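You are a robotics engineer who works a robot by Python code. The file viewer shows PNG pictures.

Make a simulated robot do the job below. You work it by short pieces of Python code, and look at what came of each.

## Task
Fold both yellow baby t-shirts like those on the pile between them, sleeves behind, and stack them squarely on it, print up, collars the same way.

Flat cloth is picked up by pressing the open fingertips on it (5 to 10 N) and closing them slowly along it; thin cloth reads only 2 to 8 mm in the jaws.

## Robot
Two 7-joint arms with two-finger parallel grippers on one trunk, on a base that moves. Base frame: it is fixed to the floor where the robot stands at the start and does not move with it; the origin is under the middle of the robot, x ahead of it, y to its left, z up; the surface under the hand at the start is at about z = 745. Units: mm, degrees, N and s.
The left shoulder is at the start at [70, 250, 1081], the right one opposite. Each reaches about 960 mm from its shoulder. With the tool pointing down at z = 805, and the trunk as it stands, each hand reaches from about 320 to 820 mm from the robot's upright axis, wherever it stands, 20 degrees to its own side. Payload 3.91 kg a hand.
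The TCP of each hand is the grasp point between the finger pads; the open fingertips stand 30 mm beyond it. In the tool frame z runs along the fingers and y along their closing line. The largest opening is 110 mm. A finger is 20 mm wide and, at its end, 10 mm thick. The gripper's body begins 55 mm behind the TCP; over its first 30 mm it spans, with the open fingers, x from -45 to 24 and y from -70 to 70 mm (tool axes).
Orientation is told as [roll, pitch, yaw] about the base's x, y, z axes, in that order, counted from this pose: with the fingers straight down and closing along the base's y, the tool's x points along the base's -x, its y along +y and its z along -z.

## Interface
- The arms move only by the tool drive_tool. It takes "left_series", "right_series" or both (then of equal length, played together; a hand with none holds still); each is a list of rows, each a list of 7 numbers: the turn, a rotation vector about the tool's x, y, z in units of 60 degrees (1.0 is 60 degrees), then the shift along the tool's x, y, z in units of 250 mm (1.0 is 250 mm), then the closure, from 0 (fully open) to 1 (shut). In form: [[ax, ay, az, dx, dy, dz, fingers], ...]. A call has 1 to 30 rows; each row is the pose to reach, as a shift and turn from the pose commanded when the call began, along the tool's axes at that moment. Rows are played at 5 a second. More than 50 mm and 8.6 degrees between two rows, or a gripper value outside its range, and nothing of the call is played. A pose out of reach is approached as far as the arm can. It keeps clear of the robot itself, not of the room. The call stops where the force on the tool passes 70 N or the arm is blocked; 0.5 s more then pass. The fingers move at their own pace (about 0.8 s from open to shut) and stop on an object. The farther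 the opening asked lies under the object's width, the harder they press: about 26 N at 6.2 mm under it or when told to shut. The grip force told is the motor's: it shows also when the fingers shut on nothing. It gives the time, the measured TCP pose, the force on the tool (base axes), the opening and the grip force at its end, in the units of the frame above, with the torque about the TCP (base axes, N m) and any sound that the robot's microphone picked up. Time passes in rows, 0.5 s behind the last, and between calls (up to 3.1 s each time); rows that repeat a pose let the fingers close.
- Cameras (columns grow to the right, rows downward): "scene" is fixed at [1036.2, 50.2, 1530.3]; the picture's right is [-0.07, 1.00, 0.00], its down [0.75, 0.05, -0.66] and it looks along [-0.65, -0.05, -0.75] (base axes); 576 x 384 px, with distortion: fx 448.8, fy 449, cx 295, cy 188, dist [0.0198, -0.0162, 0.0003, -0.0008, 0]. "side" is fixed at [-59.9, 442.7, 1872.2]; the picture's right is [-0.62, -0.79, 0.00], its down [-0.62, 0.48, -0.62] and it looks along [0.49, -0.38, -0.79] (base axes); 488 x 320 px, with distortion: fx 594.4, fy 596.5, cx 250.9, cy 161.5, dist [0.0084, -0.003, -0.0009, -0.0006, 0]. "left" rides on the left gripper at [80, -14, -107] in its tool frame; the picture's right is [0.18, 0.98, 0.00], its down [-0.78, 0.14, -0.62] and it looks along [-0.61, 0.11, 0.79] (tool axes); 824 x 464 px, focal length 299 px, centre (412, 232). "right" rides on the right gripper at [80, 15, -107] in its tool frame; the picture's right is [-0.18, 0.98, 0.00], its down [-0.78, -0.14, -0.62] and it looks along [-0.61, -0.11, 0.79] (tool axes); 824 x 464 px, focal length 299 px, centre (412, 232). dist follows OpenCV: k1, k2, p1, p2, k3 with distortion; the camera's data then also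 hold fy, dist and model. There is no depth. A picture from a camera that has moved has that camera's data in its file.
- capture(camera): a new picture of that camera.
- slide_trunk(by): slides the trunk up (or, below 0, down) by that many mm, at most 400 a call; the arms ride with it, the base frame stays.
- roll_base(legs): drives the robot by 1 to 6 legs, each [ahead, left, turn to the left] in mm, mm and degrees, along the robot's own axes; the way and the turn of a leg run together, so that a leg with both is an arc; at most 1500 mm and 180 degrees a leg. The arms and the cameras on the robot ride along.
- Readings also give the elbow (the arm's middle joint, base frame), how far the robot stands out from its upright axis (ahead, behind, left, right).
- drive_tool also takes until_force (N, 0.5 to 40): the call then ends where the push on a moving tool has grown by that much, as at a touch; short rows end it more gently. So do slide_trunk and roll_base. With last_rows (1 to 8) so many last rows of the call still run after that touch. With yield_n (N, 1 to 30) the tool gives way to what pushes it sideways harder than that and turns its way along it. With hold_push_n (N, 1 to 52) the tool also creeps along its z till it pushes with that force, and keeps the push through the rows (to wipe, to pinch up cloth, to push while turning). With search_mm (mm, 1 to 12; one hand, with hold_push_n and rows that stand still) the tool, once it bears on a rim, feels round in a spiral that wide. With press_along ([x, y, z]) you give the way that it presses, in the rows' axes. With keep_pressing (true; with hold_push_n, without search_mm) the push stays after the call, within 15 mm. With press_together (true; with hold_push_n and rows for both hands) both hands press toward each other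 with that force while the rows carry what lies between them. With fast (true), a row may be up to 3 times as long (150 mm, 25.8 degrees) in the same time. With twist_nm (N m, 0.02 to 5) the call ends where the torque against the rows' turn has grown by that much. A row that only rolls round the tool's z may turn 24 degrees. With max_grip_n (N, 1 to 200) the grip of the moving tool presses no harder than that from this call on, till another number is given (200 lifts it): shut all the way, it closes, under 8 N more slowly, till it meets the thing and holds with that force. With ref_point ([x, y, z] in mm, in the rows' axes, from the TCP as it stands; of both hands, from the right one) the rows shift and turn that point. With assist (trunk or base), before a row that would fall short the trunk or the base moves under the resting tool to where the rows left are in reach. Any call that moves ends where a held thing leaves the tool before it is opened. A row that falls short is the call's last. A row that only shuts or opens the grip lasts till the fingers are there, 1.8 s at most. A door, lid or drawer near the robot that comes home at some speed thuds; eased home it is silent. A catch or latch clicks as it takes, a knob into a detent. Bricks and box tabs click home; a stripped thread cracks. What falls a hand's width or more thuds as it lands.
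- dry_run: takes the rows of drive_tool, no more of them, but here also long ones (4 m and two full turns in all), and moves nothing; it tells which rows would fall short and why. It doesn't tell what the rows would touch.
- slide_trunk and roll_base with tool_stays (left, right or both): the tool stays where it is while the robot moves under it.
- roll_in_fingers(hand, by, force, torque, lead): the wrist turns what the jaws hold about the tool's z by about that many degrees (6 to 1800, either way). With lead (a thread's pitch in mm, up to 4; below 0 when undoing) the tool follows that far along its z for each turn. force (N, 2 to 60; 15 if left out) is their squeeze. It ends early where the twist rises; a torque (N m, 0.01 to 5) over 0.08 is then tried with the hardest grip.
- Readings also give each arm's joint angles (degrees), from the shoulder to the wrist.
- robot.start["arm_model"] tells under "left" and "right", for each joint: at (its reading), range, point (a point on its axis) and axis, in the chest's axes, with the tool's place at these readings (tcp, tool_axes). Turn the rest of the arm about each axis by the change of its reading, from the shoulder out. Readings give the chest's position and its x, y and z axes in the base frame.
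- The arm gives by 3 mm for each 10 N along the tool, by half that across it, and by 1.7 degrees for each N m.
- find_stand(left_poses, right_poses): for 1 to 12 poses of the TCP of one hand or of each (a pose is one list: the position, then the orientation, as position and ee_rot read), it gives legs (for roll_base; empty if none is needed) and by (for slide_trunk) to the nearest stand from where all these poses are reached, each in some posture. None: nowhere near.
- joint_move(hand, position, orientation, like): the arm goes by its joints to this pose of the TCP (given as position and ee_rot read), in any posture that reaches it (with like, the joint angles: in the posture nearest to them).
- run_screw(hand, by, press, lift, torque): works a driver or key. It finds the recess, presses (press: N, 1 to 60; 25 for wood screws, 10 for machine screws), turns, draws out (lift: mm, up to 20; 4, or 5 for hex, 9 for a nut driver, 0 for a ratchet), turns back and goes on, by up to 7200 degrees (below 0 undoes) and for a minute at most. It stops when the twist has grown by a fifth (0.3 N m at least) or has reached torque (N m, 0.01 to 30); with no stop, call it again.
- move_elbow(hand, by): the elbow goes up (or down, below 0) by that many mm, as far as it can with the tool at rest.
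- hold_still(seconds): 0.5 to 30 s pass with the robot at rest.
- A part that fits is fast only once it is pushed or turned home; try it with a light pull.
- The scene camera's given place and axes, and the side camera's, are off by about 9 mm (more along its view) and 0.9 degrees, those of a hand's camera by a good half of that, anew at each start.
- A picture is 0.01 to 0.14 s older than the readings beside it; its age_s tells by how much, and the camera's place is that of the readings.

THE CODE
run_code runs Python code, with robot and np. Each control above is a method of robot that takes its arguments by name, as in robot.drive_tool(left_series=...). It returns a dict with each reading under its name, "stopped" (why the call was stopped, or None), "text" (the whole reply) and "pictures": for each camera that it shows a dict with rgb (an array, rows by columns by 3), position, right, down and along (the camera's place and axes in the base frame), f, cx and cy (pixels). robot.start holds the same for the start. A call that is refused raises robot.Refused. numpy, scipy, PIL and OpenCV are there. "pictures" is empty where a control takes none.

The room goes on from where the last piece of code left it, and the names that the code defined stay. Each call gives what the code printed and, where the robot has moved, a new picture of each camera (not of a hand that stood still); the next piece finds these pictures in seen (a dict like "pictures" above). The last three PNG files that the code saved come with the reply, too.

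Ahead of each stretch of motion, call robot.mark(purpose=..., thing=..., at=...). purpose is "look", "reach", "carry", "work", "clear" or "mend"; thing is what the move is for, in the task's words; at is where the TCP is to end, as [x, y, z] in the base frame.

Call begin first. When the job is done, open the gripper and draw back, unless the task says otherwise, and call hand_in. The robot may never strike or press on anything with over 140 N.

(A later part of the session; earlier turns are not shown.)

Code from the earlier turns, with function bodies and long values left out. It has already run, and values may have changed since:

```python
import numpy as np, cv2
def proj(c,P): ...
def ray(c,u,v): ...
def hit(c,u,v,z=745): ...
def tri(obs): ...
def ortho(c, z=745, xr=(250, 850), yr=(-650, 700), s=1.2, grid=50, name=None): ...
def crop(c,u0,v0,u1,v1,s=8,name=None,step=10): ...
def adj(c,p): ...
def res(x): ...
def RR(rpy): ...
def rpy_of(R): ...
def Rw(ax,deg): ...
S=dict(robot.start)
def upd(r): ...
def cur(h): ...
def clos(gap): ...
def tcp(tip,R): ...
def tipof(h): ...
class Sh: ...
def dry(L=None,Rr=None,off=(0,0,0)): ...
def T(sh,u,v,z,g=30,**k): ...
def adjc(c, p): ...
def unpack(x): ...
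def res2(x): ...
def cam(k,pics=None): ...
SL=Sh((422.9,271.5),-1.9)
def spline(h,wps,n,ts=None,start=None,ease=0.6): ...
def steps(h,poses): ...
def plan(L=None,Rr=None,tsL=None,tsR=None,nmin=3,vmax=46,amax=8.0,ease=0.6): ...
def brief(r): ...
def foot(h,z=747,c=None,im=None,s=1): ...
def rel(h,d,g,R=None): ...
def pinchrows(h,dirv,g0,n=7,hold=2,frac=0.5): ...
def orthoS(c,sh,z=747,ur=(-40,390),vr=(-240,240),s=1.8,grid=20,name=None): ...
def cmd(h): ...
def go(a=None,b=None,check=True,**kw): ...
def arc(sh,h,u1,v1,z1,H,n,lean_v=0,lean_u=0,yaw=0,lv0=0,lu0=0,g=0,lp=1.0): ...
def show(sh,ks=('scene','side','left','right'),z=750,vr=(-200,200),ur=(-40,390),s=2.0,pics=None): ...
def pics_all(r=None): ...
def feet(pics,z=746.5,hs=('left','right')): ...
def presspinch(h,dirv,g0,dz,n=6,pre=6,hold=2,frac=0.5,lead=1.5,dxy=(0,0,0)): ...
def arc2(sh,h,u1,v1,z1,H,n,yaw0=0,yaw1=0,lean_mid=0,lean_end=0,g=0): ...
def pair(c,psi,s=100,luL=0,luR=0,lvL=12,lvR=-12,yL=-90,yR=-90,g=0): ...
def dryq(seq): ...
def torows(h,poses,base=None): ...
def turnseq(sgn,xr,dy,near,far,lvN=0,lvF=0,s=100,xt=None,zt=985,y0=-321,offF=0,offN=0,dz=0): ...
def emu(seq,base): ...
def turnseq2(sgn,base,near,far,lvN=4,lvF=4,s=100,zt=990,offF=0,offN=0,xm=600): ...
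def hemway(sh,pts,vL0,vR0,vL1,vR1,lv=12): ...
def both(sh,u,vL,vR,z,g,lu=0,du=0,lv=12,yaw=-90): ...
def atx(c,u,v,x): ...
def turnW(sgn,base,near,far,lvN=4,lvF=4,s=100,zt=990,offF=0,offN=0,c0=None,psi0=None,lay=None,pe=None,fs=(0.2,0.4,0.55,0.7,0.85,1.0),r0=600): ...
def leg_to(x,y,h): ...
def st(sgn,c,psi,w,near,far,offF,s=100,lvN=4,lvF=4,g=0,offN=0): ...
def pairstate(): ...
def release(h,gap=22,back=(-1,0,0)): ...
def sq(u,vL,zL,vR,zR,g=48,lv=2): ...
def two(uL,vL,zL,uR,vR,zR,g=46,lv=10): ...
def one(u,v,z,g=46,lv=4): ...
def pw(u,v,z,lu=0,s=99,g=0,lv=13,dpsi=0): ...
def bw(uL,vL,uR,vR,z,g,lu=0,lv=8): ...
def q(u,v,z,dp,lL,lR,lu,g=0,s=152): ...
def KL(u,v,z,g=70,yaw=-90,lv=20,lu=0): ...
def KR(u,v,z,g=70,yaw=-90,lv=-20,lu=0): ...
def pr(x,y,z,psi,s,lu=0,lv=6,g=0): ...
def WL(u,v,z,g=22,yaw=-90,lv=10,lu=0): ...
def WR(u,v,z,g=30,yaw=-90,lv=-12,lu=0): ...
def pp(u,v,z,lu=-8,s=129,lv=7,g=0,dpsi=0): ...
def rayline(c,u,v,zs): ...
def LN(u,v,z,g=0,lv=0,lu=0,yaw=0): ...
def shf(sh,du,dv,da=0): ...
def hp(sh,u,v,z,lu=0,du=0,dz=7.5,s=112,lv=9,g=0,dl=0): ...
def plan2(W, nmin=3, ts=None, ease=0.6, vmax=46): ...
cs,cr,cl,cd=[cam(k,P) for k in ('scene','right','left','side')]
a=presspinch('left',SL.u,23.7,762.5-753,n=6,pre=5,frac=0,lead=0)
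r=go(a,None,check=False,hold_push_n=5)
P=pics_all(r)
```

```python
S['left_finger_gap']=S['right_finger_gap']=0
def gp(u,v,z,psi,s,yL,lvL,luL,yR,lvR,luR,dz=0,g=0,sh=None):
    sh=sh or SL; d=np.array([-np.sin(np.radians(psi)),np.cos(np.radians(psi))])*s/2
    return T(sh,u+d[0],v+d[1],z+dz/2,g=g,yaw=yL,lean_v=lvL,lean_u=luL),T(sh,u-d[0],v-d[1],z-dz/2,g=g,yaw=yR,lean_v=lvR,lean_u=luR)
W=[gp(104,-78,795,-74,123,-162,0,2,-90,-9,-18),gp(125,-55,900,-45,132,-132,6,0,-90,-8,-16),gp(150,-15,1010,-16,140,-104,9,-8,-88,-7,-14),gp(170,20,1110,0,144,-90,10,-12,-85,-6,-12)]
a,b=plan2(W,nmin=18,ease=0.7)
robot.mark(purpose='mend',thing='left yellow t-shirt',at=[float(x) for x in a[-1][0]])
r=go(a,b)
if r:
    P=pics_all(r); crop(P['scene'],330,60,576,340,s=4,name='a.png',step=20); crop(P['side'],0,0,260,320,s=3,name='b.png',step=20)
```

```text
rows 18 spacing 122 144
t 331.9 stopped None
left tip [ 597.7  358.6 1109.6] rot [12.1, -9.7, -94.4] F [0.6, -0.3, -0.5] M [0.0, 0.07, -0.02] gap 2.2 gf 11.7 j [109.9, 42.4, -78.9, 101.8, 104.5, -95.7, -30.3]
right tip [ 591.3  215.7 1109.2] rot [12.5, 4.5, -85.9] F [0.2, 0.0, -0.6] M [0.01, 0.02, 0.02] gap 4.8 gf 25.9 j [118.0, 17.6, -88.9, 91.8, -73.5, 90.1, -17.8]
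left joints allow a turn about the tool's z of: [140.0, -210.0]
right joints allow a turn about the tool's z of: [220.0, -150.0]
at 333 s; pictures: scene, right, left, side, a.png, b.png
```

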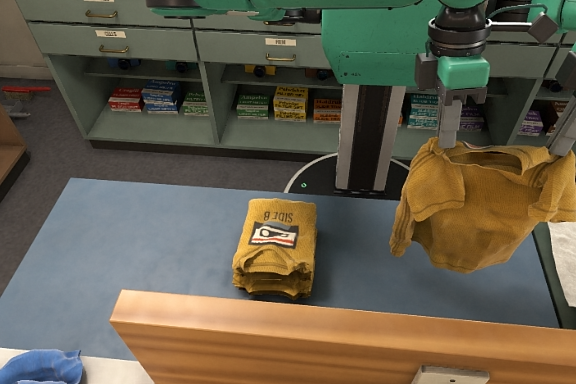

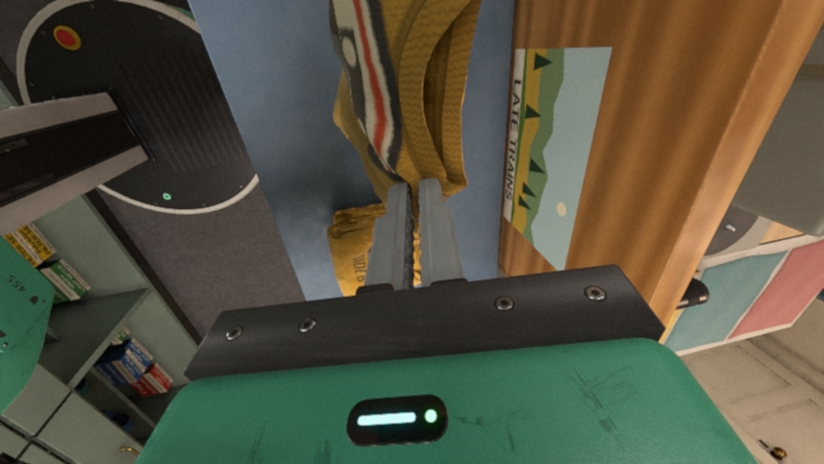

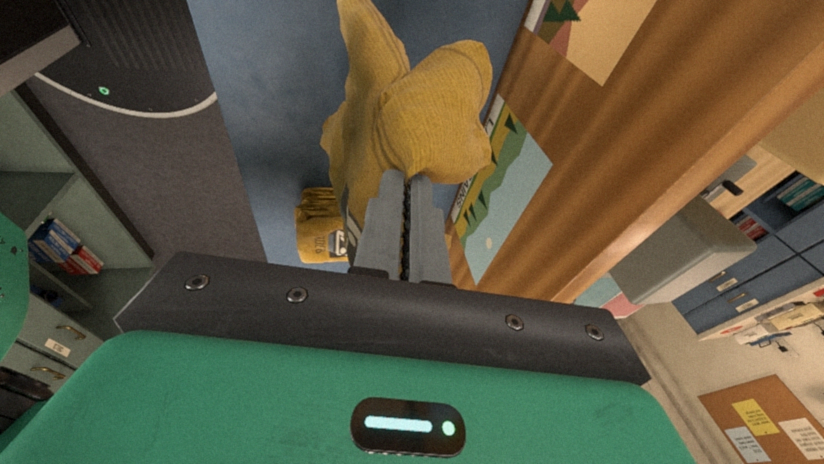

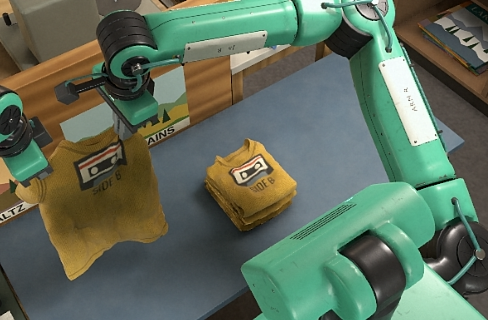

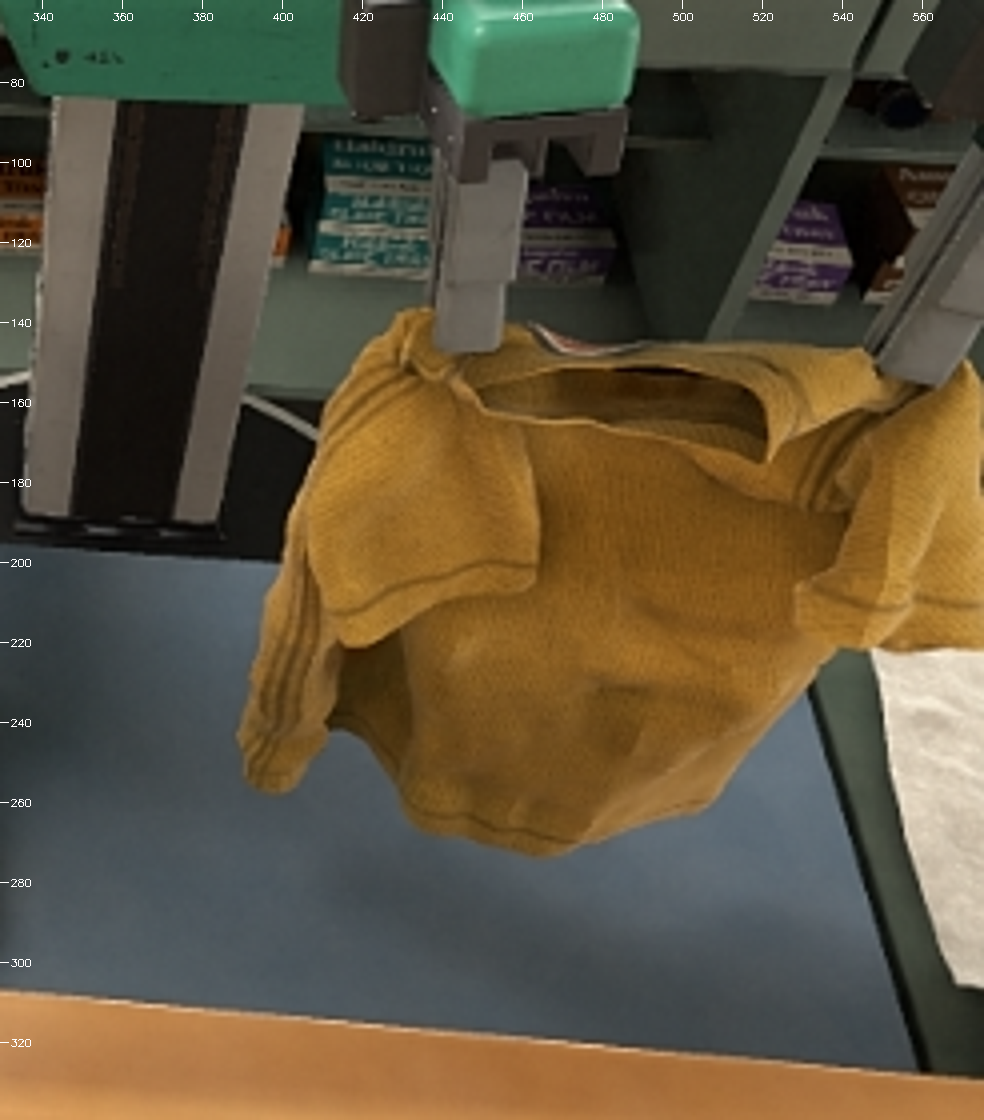

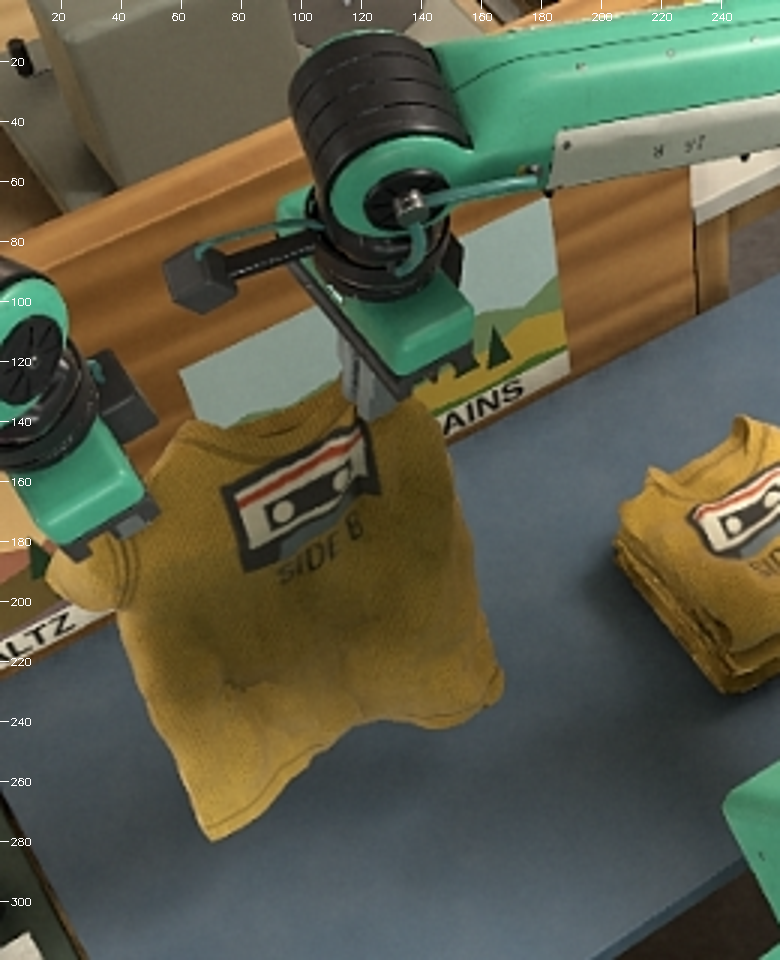

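```python
S['left_finger_gap']=S['right_finger_gap']=0
def lay(u,z,lu,g=0,v=22): return gp(u,v,z,0,146,-90,10,lu,-87,-7,lu,g=g)
W=[lay(270,1100,-14),lay(328,1078,-14),lay(326,1052,-14),lay(262,992,-14),lay(165,897,-14),lay(92,818,-16),lay(54,778,-18),lay(42,757,-18)]
a,b=plan2(W,nmin=26,ease=0.5)
robot.mark(purpose='mend',thing='left yellow t-shirt',at=[float(x) for x in a[-1][0]])
r=go(a,b)
if r:
    P=pics_all(r); show(SL,ks=('left','right','scene','side'),z=749,vr=(-190,220),ur=(-50,390),s=1.8,pics=P)
```

```text
rows 26 spacing 144 146
t 338.4 stopped None
left tip [467.1 365.  756.6] rot [18.0, -9.6, -94.6] F [0.0, -0.2, -0.3] M [0.0, 0.0, 0.0] gap 2.2 gf 11.3 j [77.4, 55.4, -99.5, 135.7, 53.7, -69.1, -6.6]
right tip [462.8 219.4 758.1] rot [18.2, 5.9, -86.7] F [0.1, 0.3, 1.4] M [0.01, 0.04, 0.04] gap 4.8 gf 25.5 j [93.1, 15.2, -112.5, 123.0, -120.1, 70.9, 23.5]
left joints allow a turn about the tool's z of: [190.0, -190.0]
right joints allow a turn about the tool's z of: [190.0, -220.0]
at 338 s; pictures: scene, right, left, side, v0.png, v1.png
```

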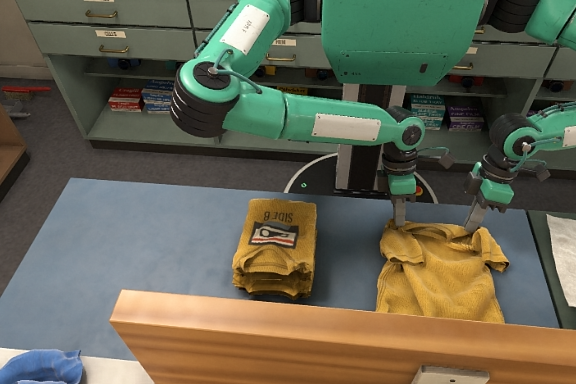

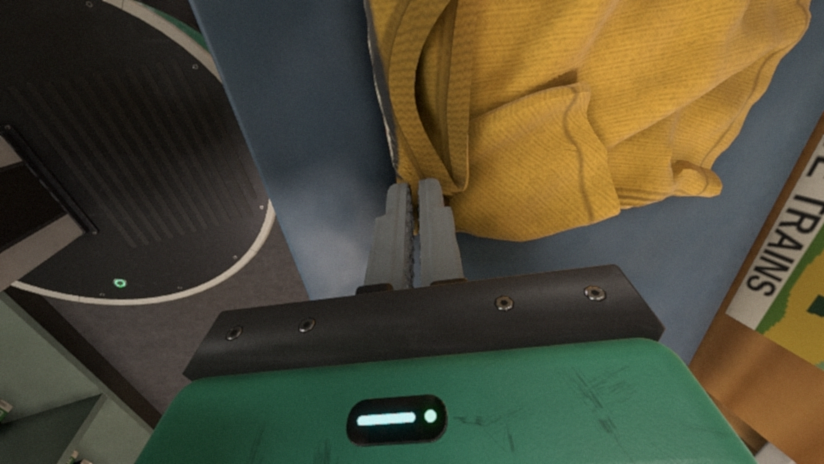

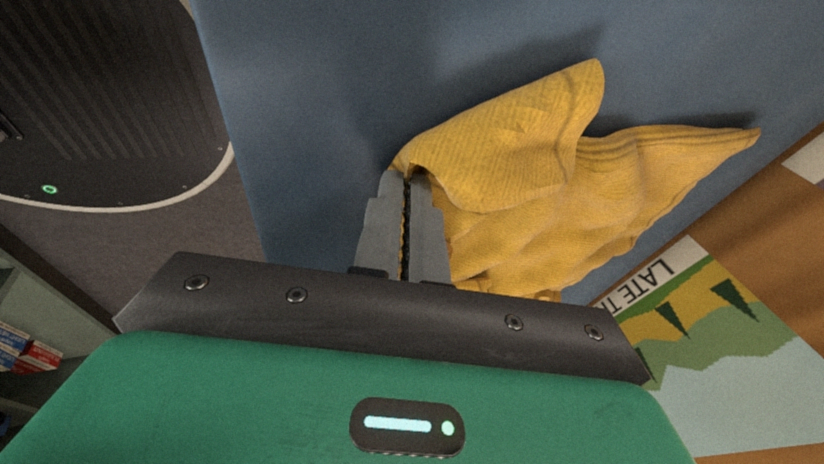

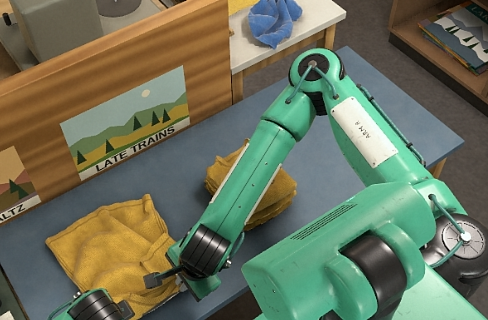

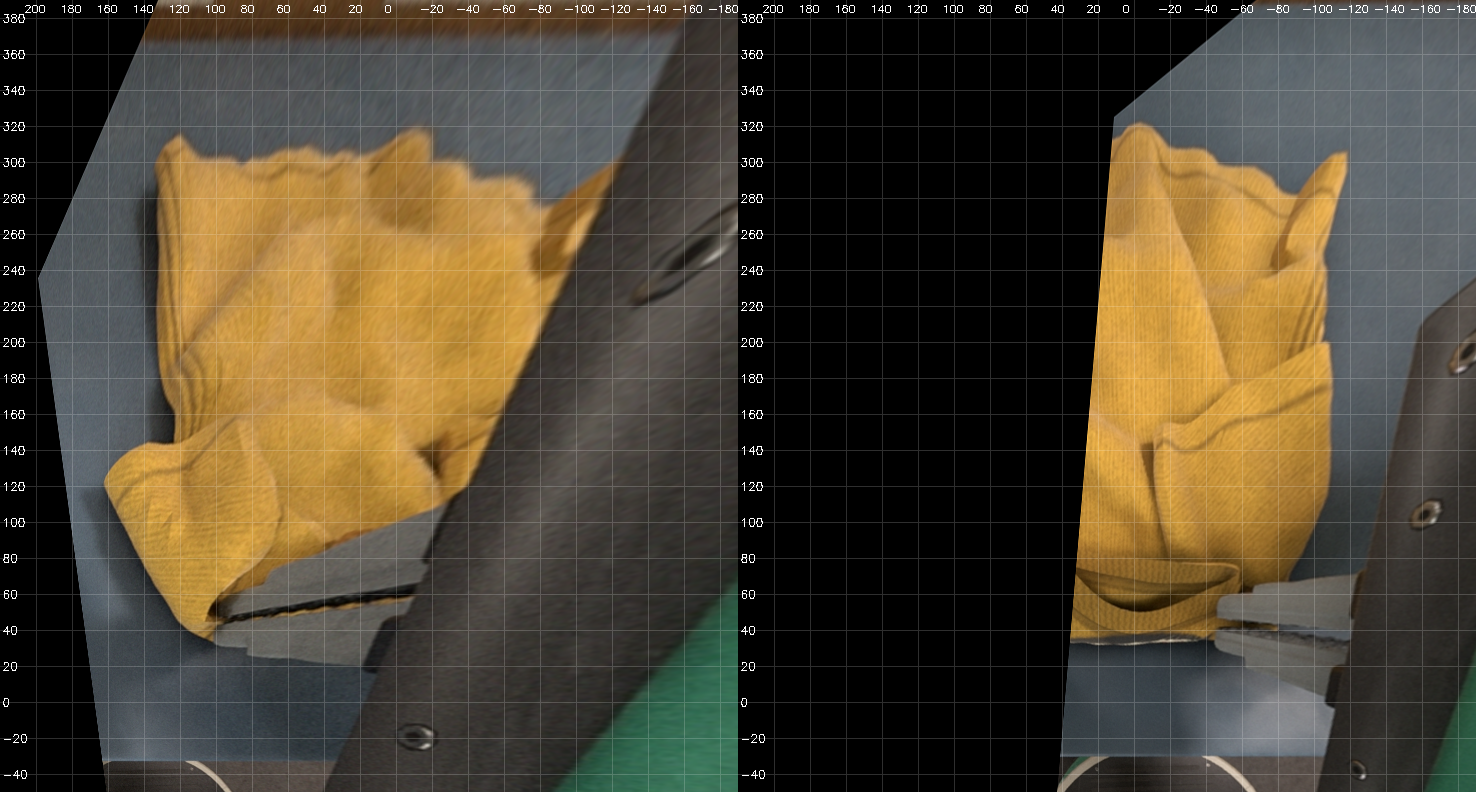

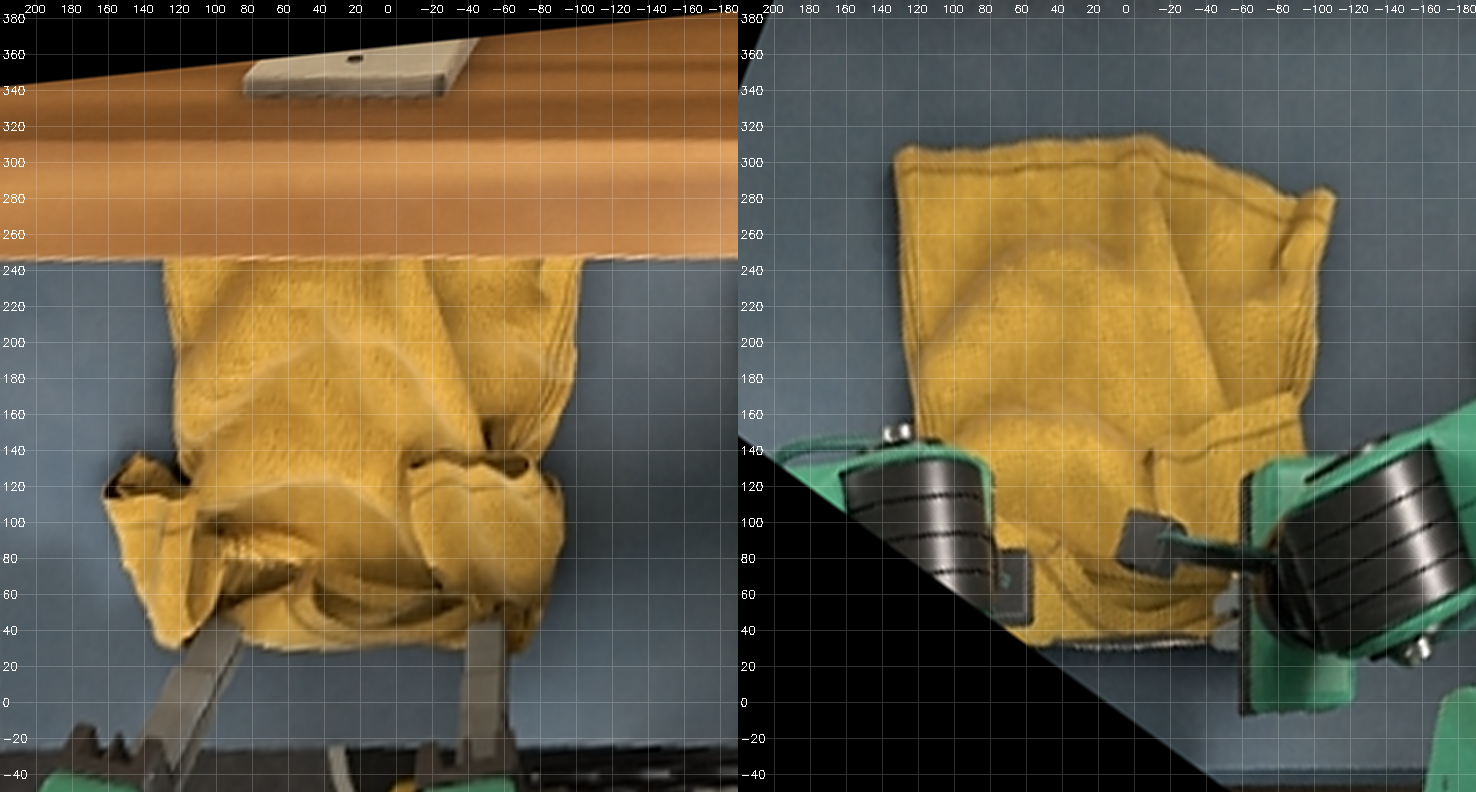

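```python
def yl(u,v,z,g,lu=-15,lv=10,yaw=-90): return T(SL,u,v,z,g=g,yaw=yaw,lean_v=lv,lean_u=lu)
def yr(u,v,z,g,lu=-15,lv=-10,yaw=-90): return T(SL,u,v,z,g=g,yaw=yaw,lean_v=lv,lean_u=lu)
a=[yl(42,95,757,12,-18),yl(41,95,760,20,-18),yl(42,92,780,18,-17),yl(65,75,798,14,-15),yl(95,58,792,12,-13,13),yl(108,52,768,12,-12,15),yl(104,52,756,12,-12,15),
   yl(85,52,755,12,-12,15),yl(62,52,755,12,-12,15),yl(40,52,754,12,-11,15),yl(18,52,752,12,-10,15),yl(-2,52,751,12,-9,15),yl(-18,52,753,12,-8,15),yl(-22,58,775,16,-6,14),yl(-5,70,810,22,-4,12),yl(25,85,840,24,-2,10)]
b=[yr(42,-51,758,0,-18,lv) for lv in (-8,-10,-12,-14,-15,-15,-15)]
b+=[yr(42,-51,757,8,-18,-15),yr(40,-51,756,15,-17,-15),yr(28,-50,755,15,-14,-15),yr(12,-49,753,15,-11,-15),yr(-4,-48,752,15,-9,-15),yr(-18,-48,754,15,-8,-15),yr(-22,-54,775,18,-6,-14),yr(-5,-66,810,22,-4,-12),yr(25,-80,840,24,-2,-10)]
print(steps('left',a),steps('right',b))
robot.mark(purpose='mend',thing='collar of the left yellow t-shirt',at=[float(x) for x in a[-1][0]])
r=go(a,b)
if r:
    P=pics_all(r); show(SL,ks=('left','right','scene','side'),z=749,vr=(-190,220),ur=(-50,390),s=1.8,pics=P)
```

```text
(np.float64(45.52434533151112), 3.605690116958134) (np.float64(45.22744552428019), 3.2019338895064453)
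t 342.8 stopped None
left tip [450.8 354.7 840.3] rot [2.2, -10.0, -92.5] F [-0.2, -0.2, -0.5] M [0.01, -0.02, 0.0] gap 24.7 gf 0.0 j [87.0, 52.9, -91.2, 132.1, 86.2, -78.4, -13.1]
right tip [444.6 190.5 839. ] rot [2.2, 9.8, -91.7] F [0.1, 0.1, -0.1] M [-0.02, 0.01, 0.0] gap 25.0 gf 0.1 j [98.9, 25.4, -103.2, 124.4, -93.0, 68.5, 11.2]
left joints allow a turn about the tool's z of: [160.0, -180.0]
right joints allow a turn about the tool's z of: [160.0, -180.0]
at 343 s; pictures: scene, right, left, side, v0.png, v1.png
```

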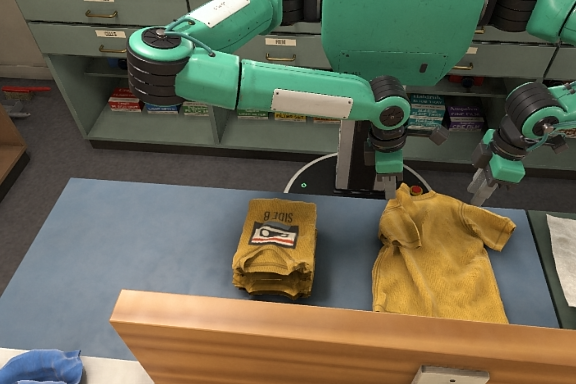

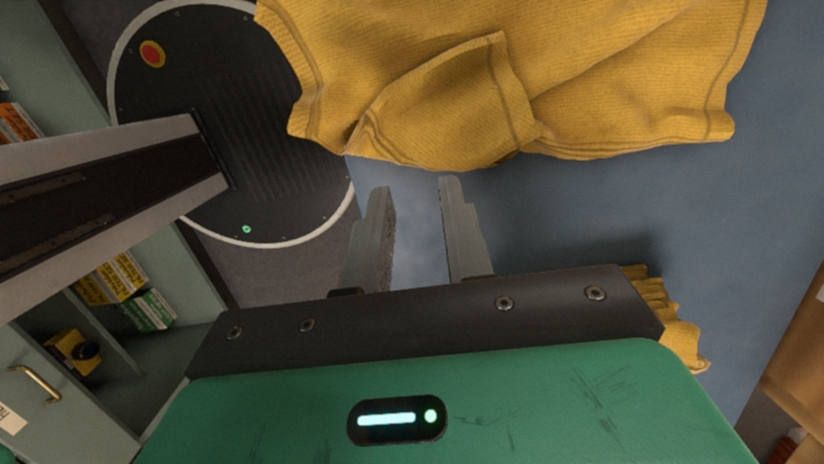

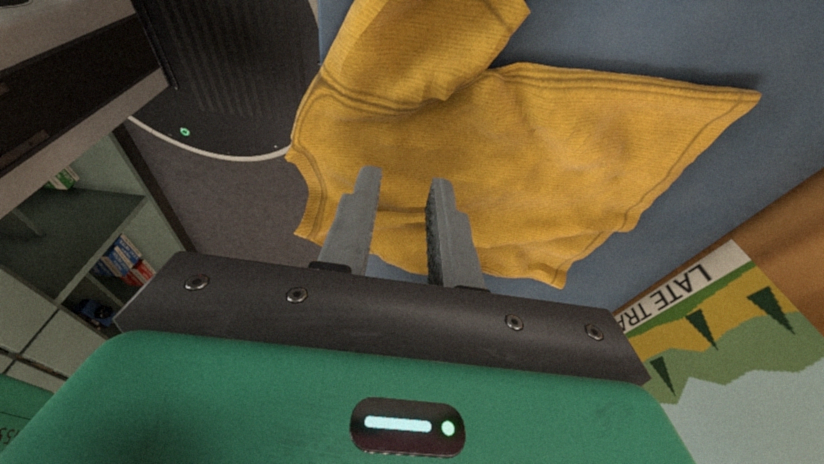

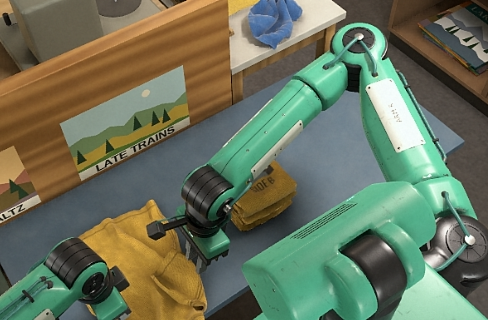

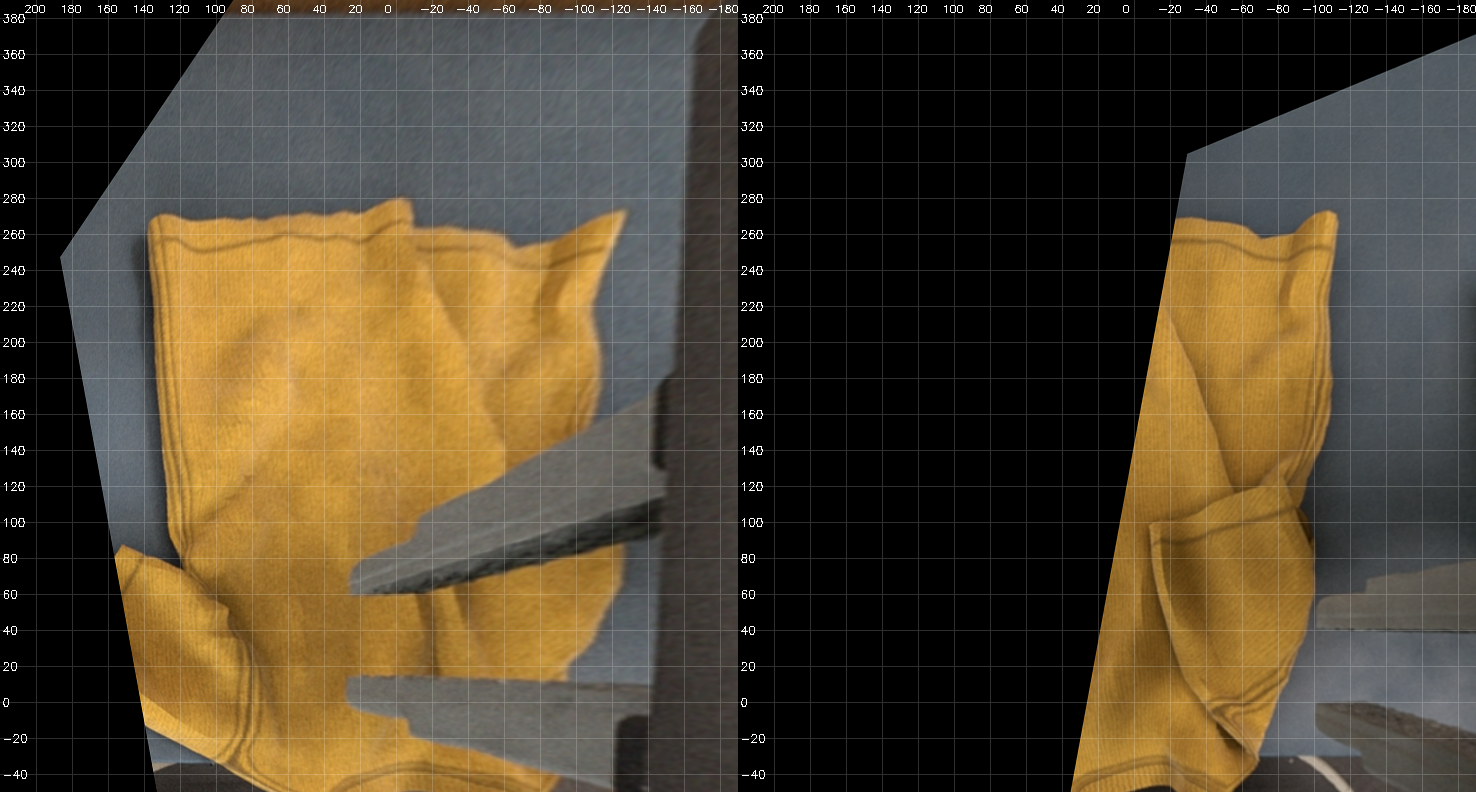

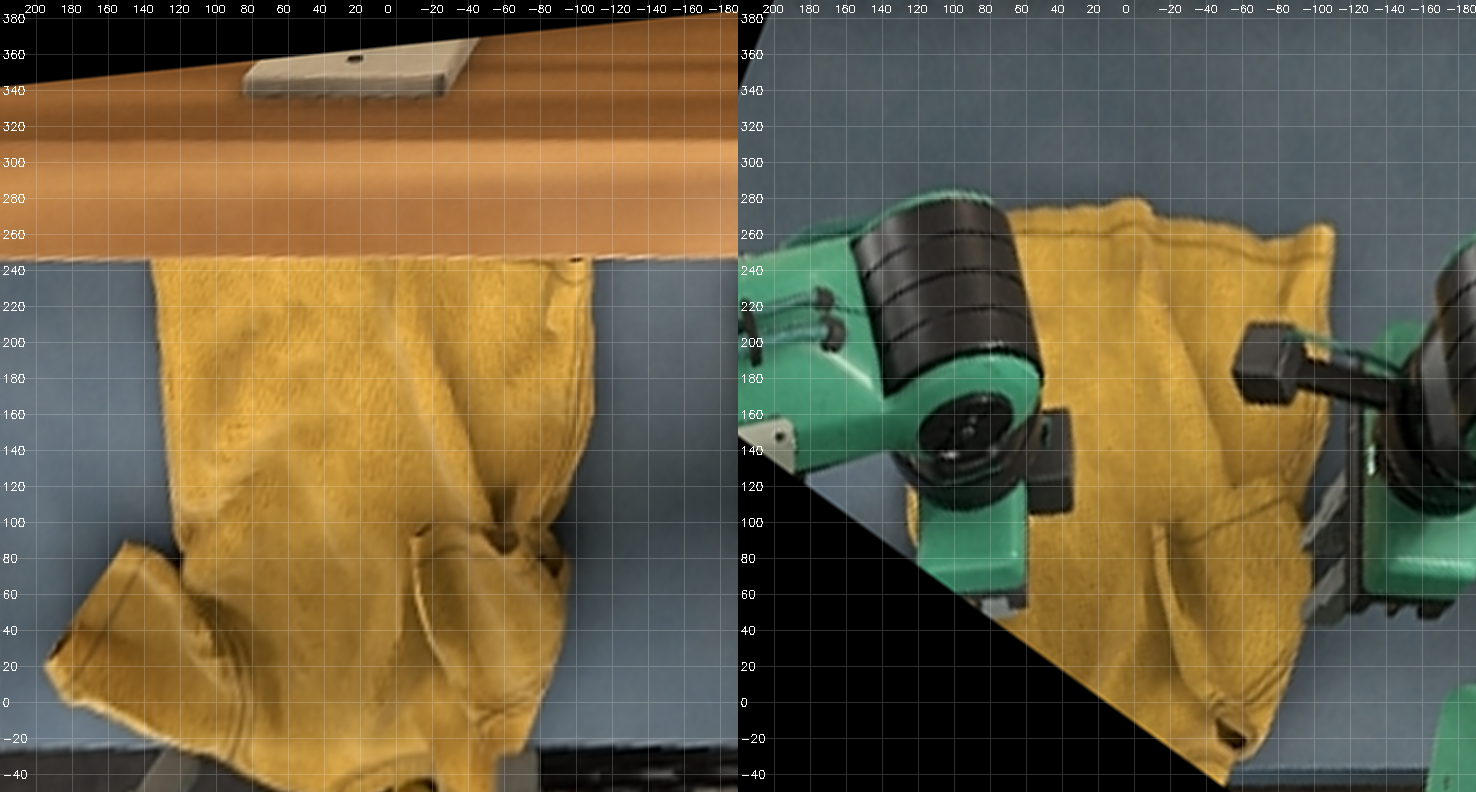

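```python
cs,cr,cl,cd=[cam(k,P) for k in ('scene','right','left','side')]
for nm,obs in (('collar -v',[(cr,288,131),(cl,294,234),(cs,403,182)]),('collar +v',[(cr,254,18),(cl,286,157)]),('-v tip',[(cr,503,31),(cs,421,247)]),('-v cuff low',[(cr,543,135),(cs,386,245)]),('hem -v',[(cr,732,135),(cl,562,289)]),('+v tip',[(cs,517,226)]*1+[(cs,517,226.01)])):
    p,e=tri(obs); print(nm,np.round(SL.inv(p),1),np.round(e,1))
show(SL,ks=('left','right','scene','side'),z=748,vr=(-150,220),ur=(-100,310),s=2.0,pics=P)
crop(P['scene'],360,170,530,330,s=7,name='a.png',step=10)
```

```text
collar -v [-57.1 -41.6 775.7] [1.5 1.4 0. ]
collar +v [-62.   27.1 752.6] [1.2 1.2]
-v tip [ 98.1  -9.2 753. ] [0. 0.]
-v cuff low [116.1 -80.1 774.1] [3.8 3.8]
hem -v [ 255.5 -103.9  765. ] [0.8 0.8]
+v tip [ 629.6 -204.4 1534.2] [0. 0.]
at 343 s; pictures: v0.png, v1.png, a.png
```

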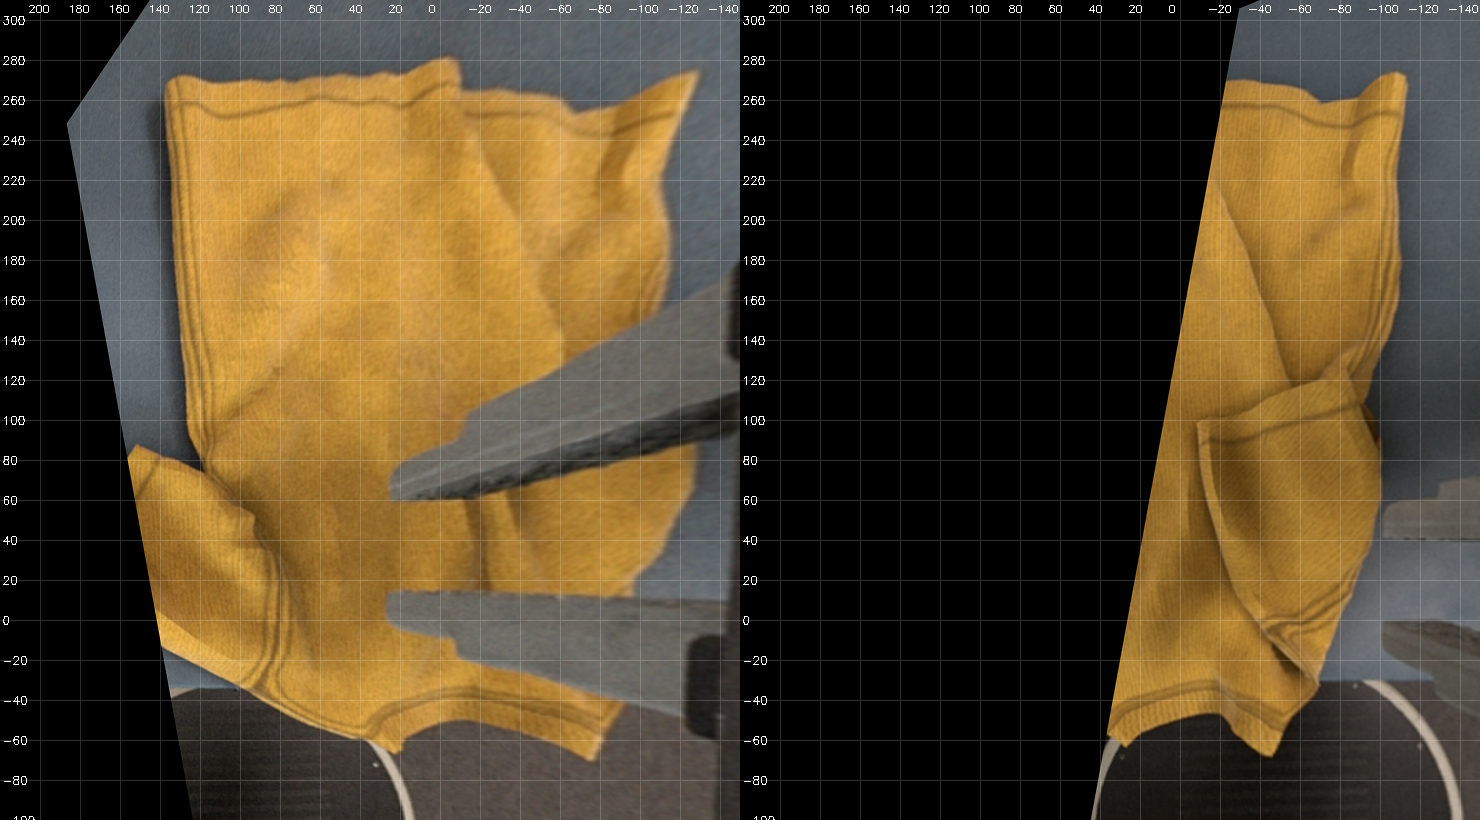

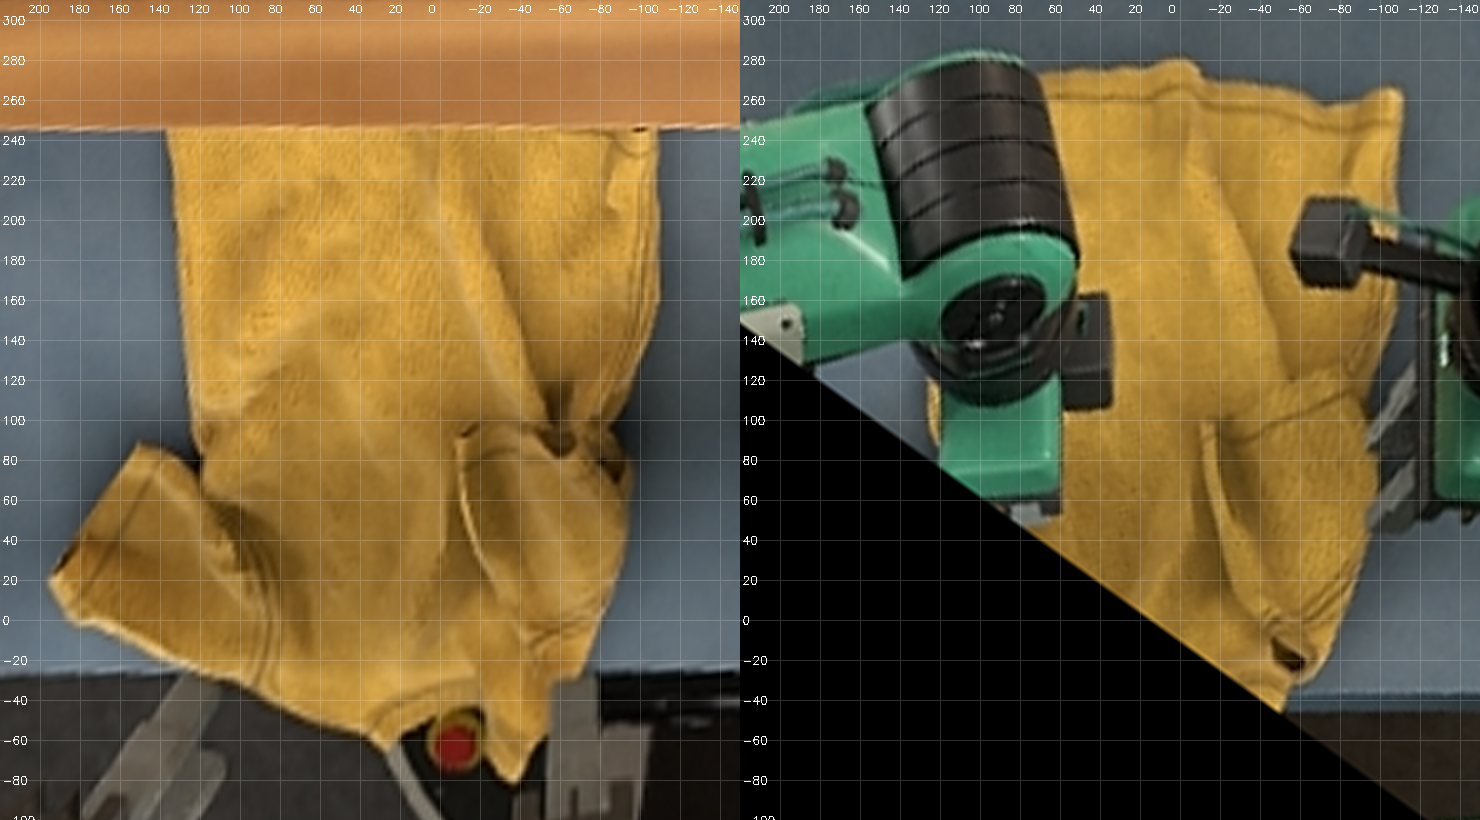

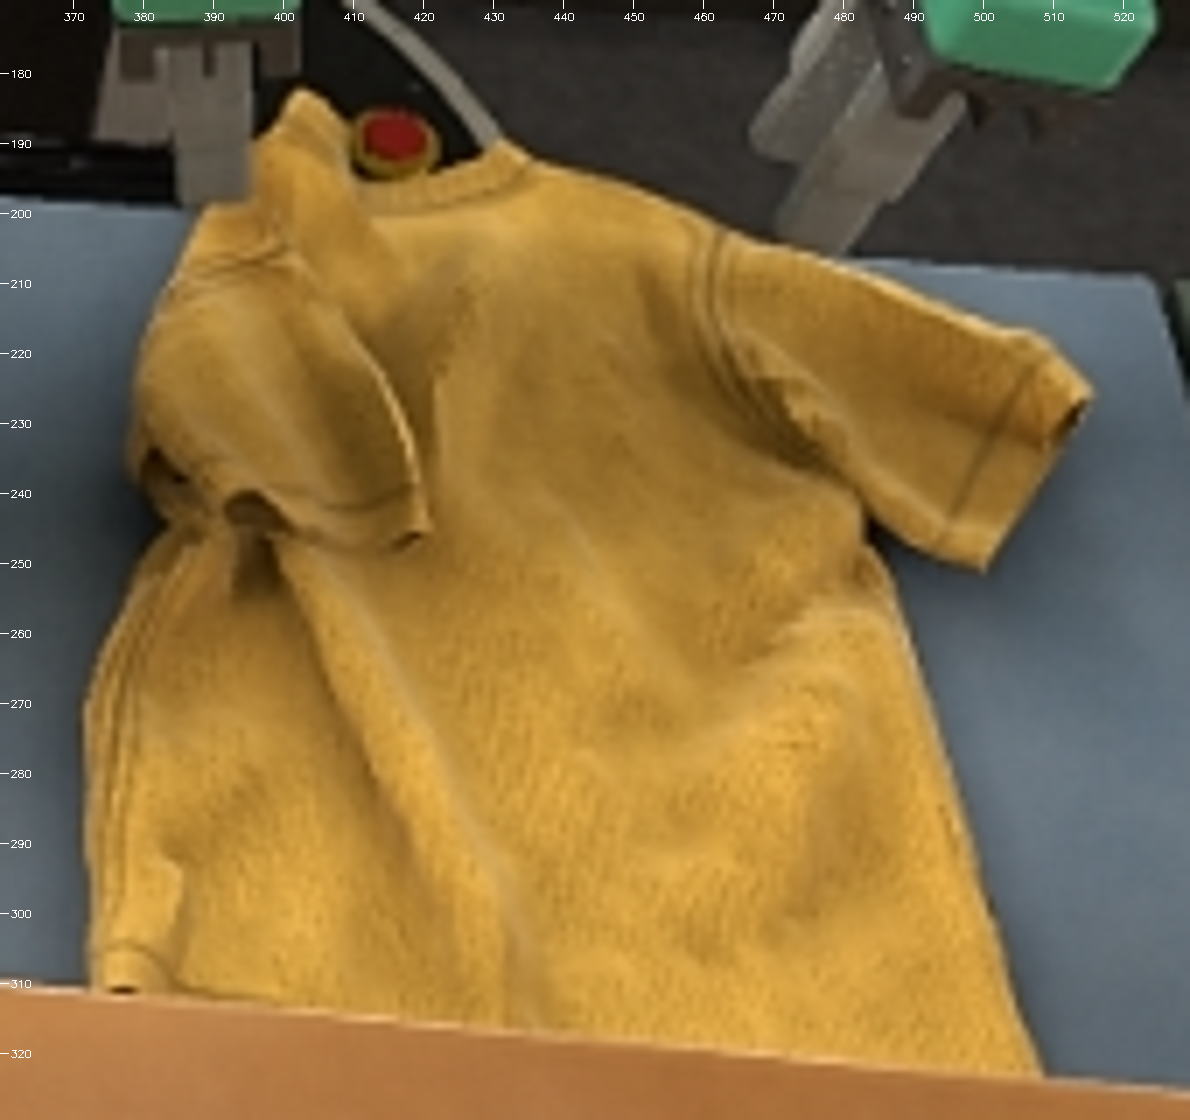

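```python
W=[(yl(150,105,815,10,-6,8),yr(150,-86,815,10,-6,-8)),(yl(240,117,785,6,-8,6),yr(236,-90,785,6,-8,-6)),(yl(244,118,752,6,-8,6),yr(240,-91,753,6,-8,-6))]
a,b=plan2(W,nmin=8)
robot.mark(purpose='mend',thing='left yellow t-shirt',at=[float(x) for x in SL(312,25,776)])
r=go(a,b)
if r and not r['stopped']:
    a=[yl(244,118,747.5,6,-8,6)]*4; b=[yr(240,-91,748.5,6,-8,-6)]*4
    for i in range(1,9):
        w=0.5-0.5*np.cos(np.pi*i/8); w2=min(1,w*1.4)
        a.append(yl(244+68*w,118+25*w,747.5,6,-8,6)); b.append(yr(240+76*w,-91+25*w-24*w2,748.5,6,-8,-6))
    r=go(a,b,hold_push_n=4)
    if r and not r['stopped']:
        P=pics_all(r); show(SL,ks=('left','right','scene','side'),z=748,vr=(-150,250),ur=(-50,380),s=1.9,pics=P)
```

```text
rows 9 spacing 168 209
t 346.3 stopped None
left tip [670.6 382.  751.9] rot [8.1, -5.7, -92.8] F [0.2, -0.2, -0.1] M [0.01, 0.03, 0.0] gap 7.3 gf 0.2 j [82.3, 40.5, -95.1, 94.3, 80.0, -70.8, -37.1]
right tip [660.4 173.6 753.6] rot [8.0, 6.1, -90.8] F [0.0, 0.0, -0.1] M [-0.01, -0.01, 0.0] gap 6.0 gf 0.1 j [90.7, 20.0, -106.9, 89.0, -95.2, 64.8, -17.6]
left joints allow a turn about the tool's z of: [130.0, -210.0]
right joints allow a turn about the tool's z of: [190.0, -150.0]
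t 349.1 stopped None
left tip [739.8 404.  746.8] rot [8.1, -6.3, -92.8] F [-0.8, 0.0, 2.2] M [-0.02, 0.05, 0.0] gap 6.1 gf 0.8 j [81.0, 35.9, -92.5, 78.5, 83.6, -70.6, -49.1]
right tip [735.7 170.8 747.8] rot [7.9, 6.1, -91.3] F [-0.4, -0.3, 1.6] M [0.0, 0.04, 0.0] gap 6.0 gf 0.1 j [88.0, 15.0, -104.6, 71.7, -91.0, 65.6, -30.3]
left joints allow a turn about the tool's z of: [120.0, -220.0]
right joints allow a turn about the tool's z of: [200.0, -140.0]
at 349 s; pictures: scene, right, left, side, v0.png, v1.png
```

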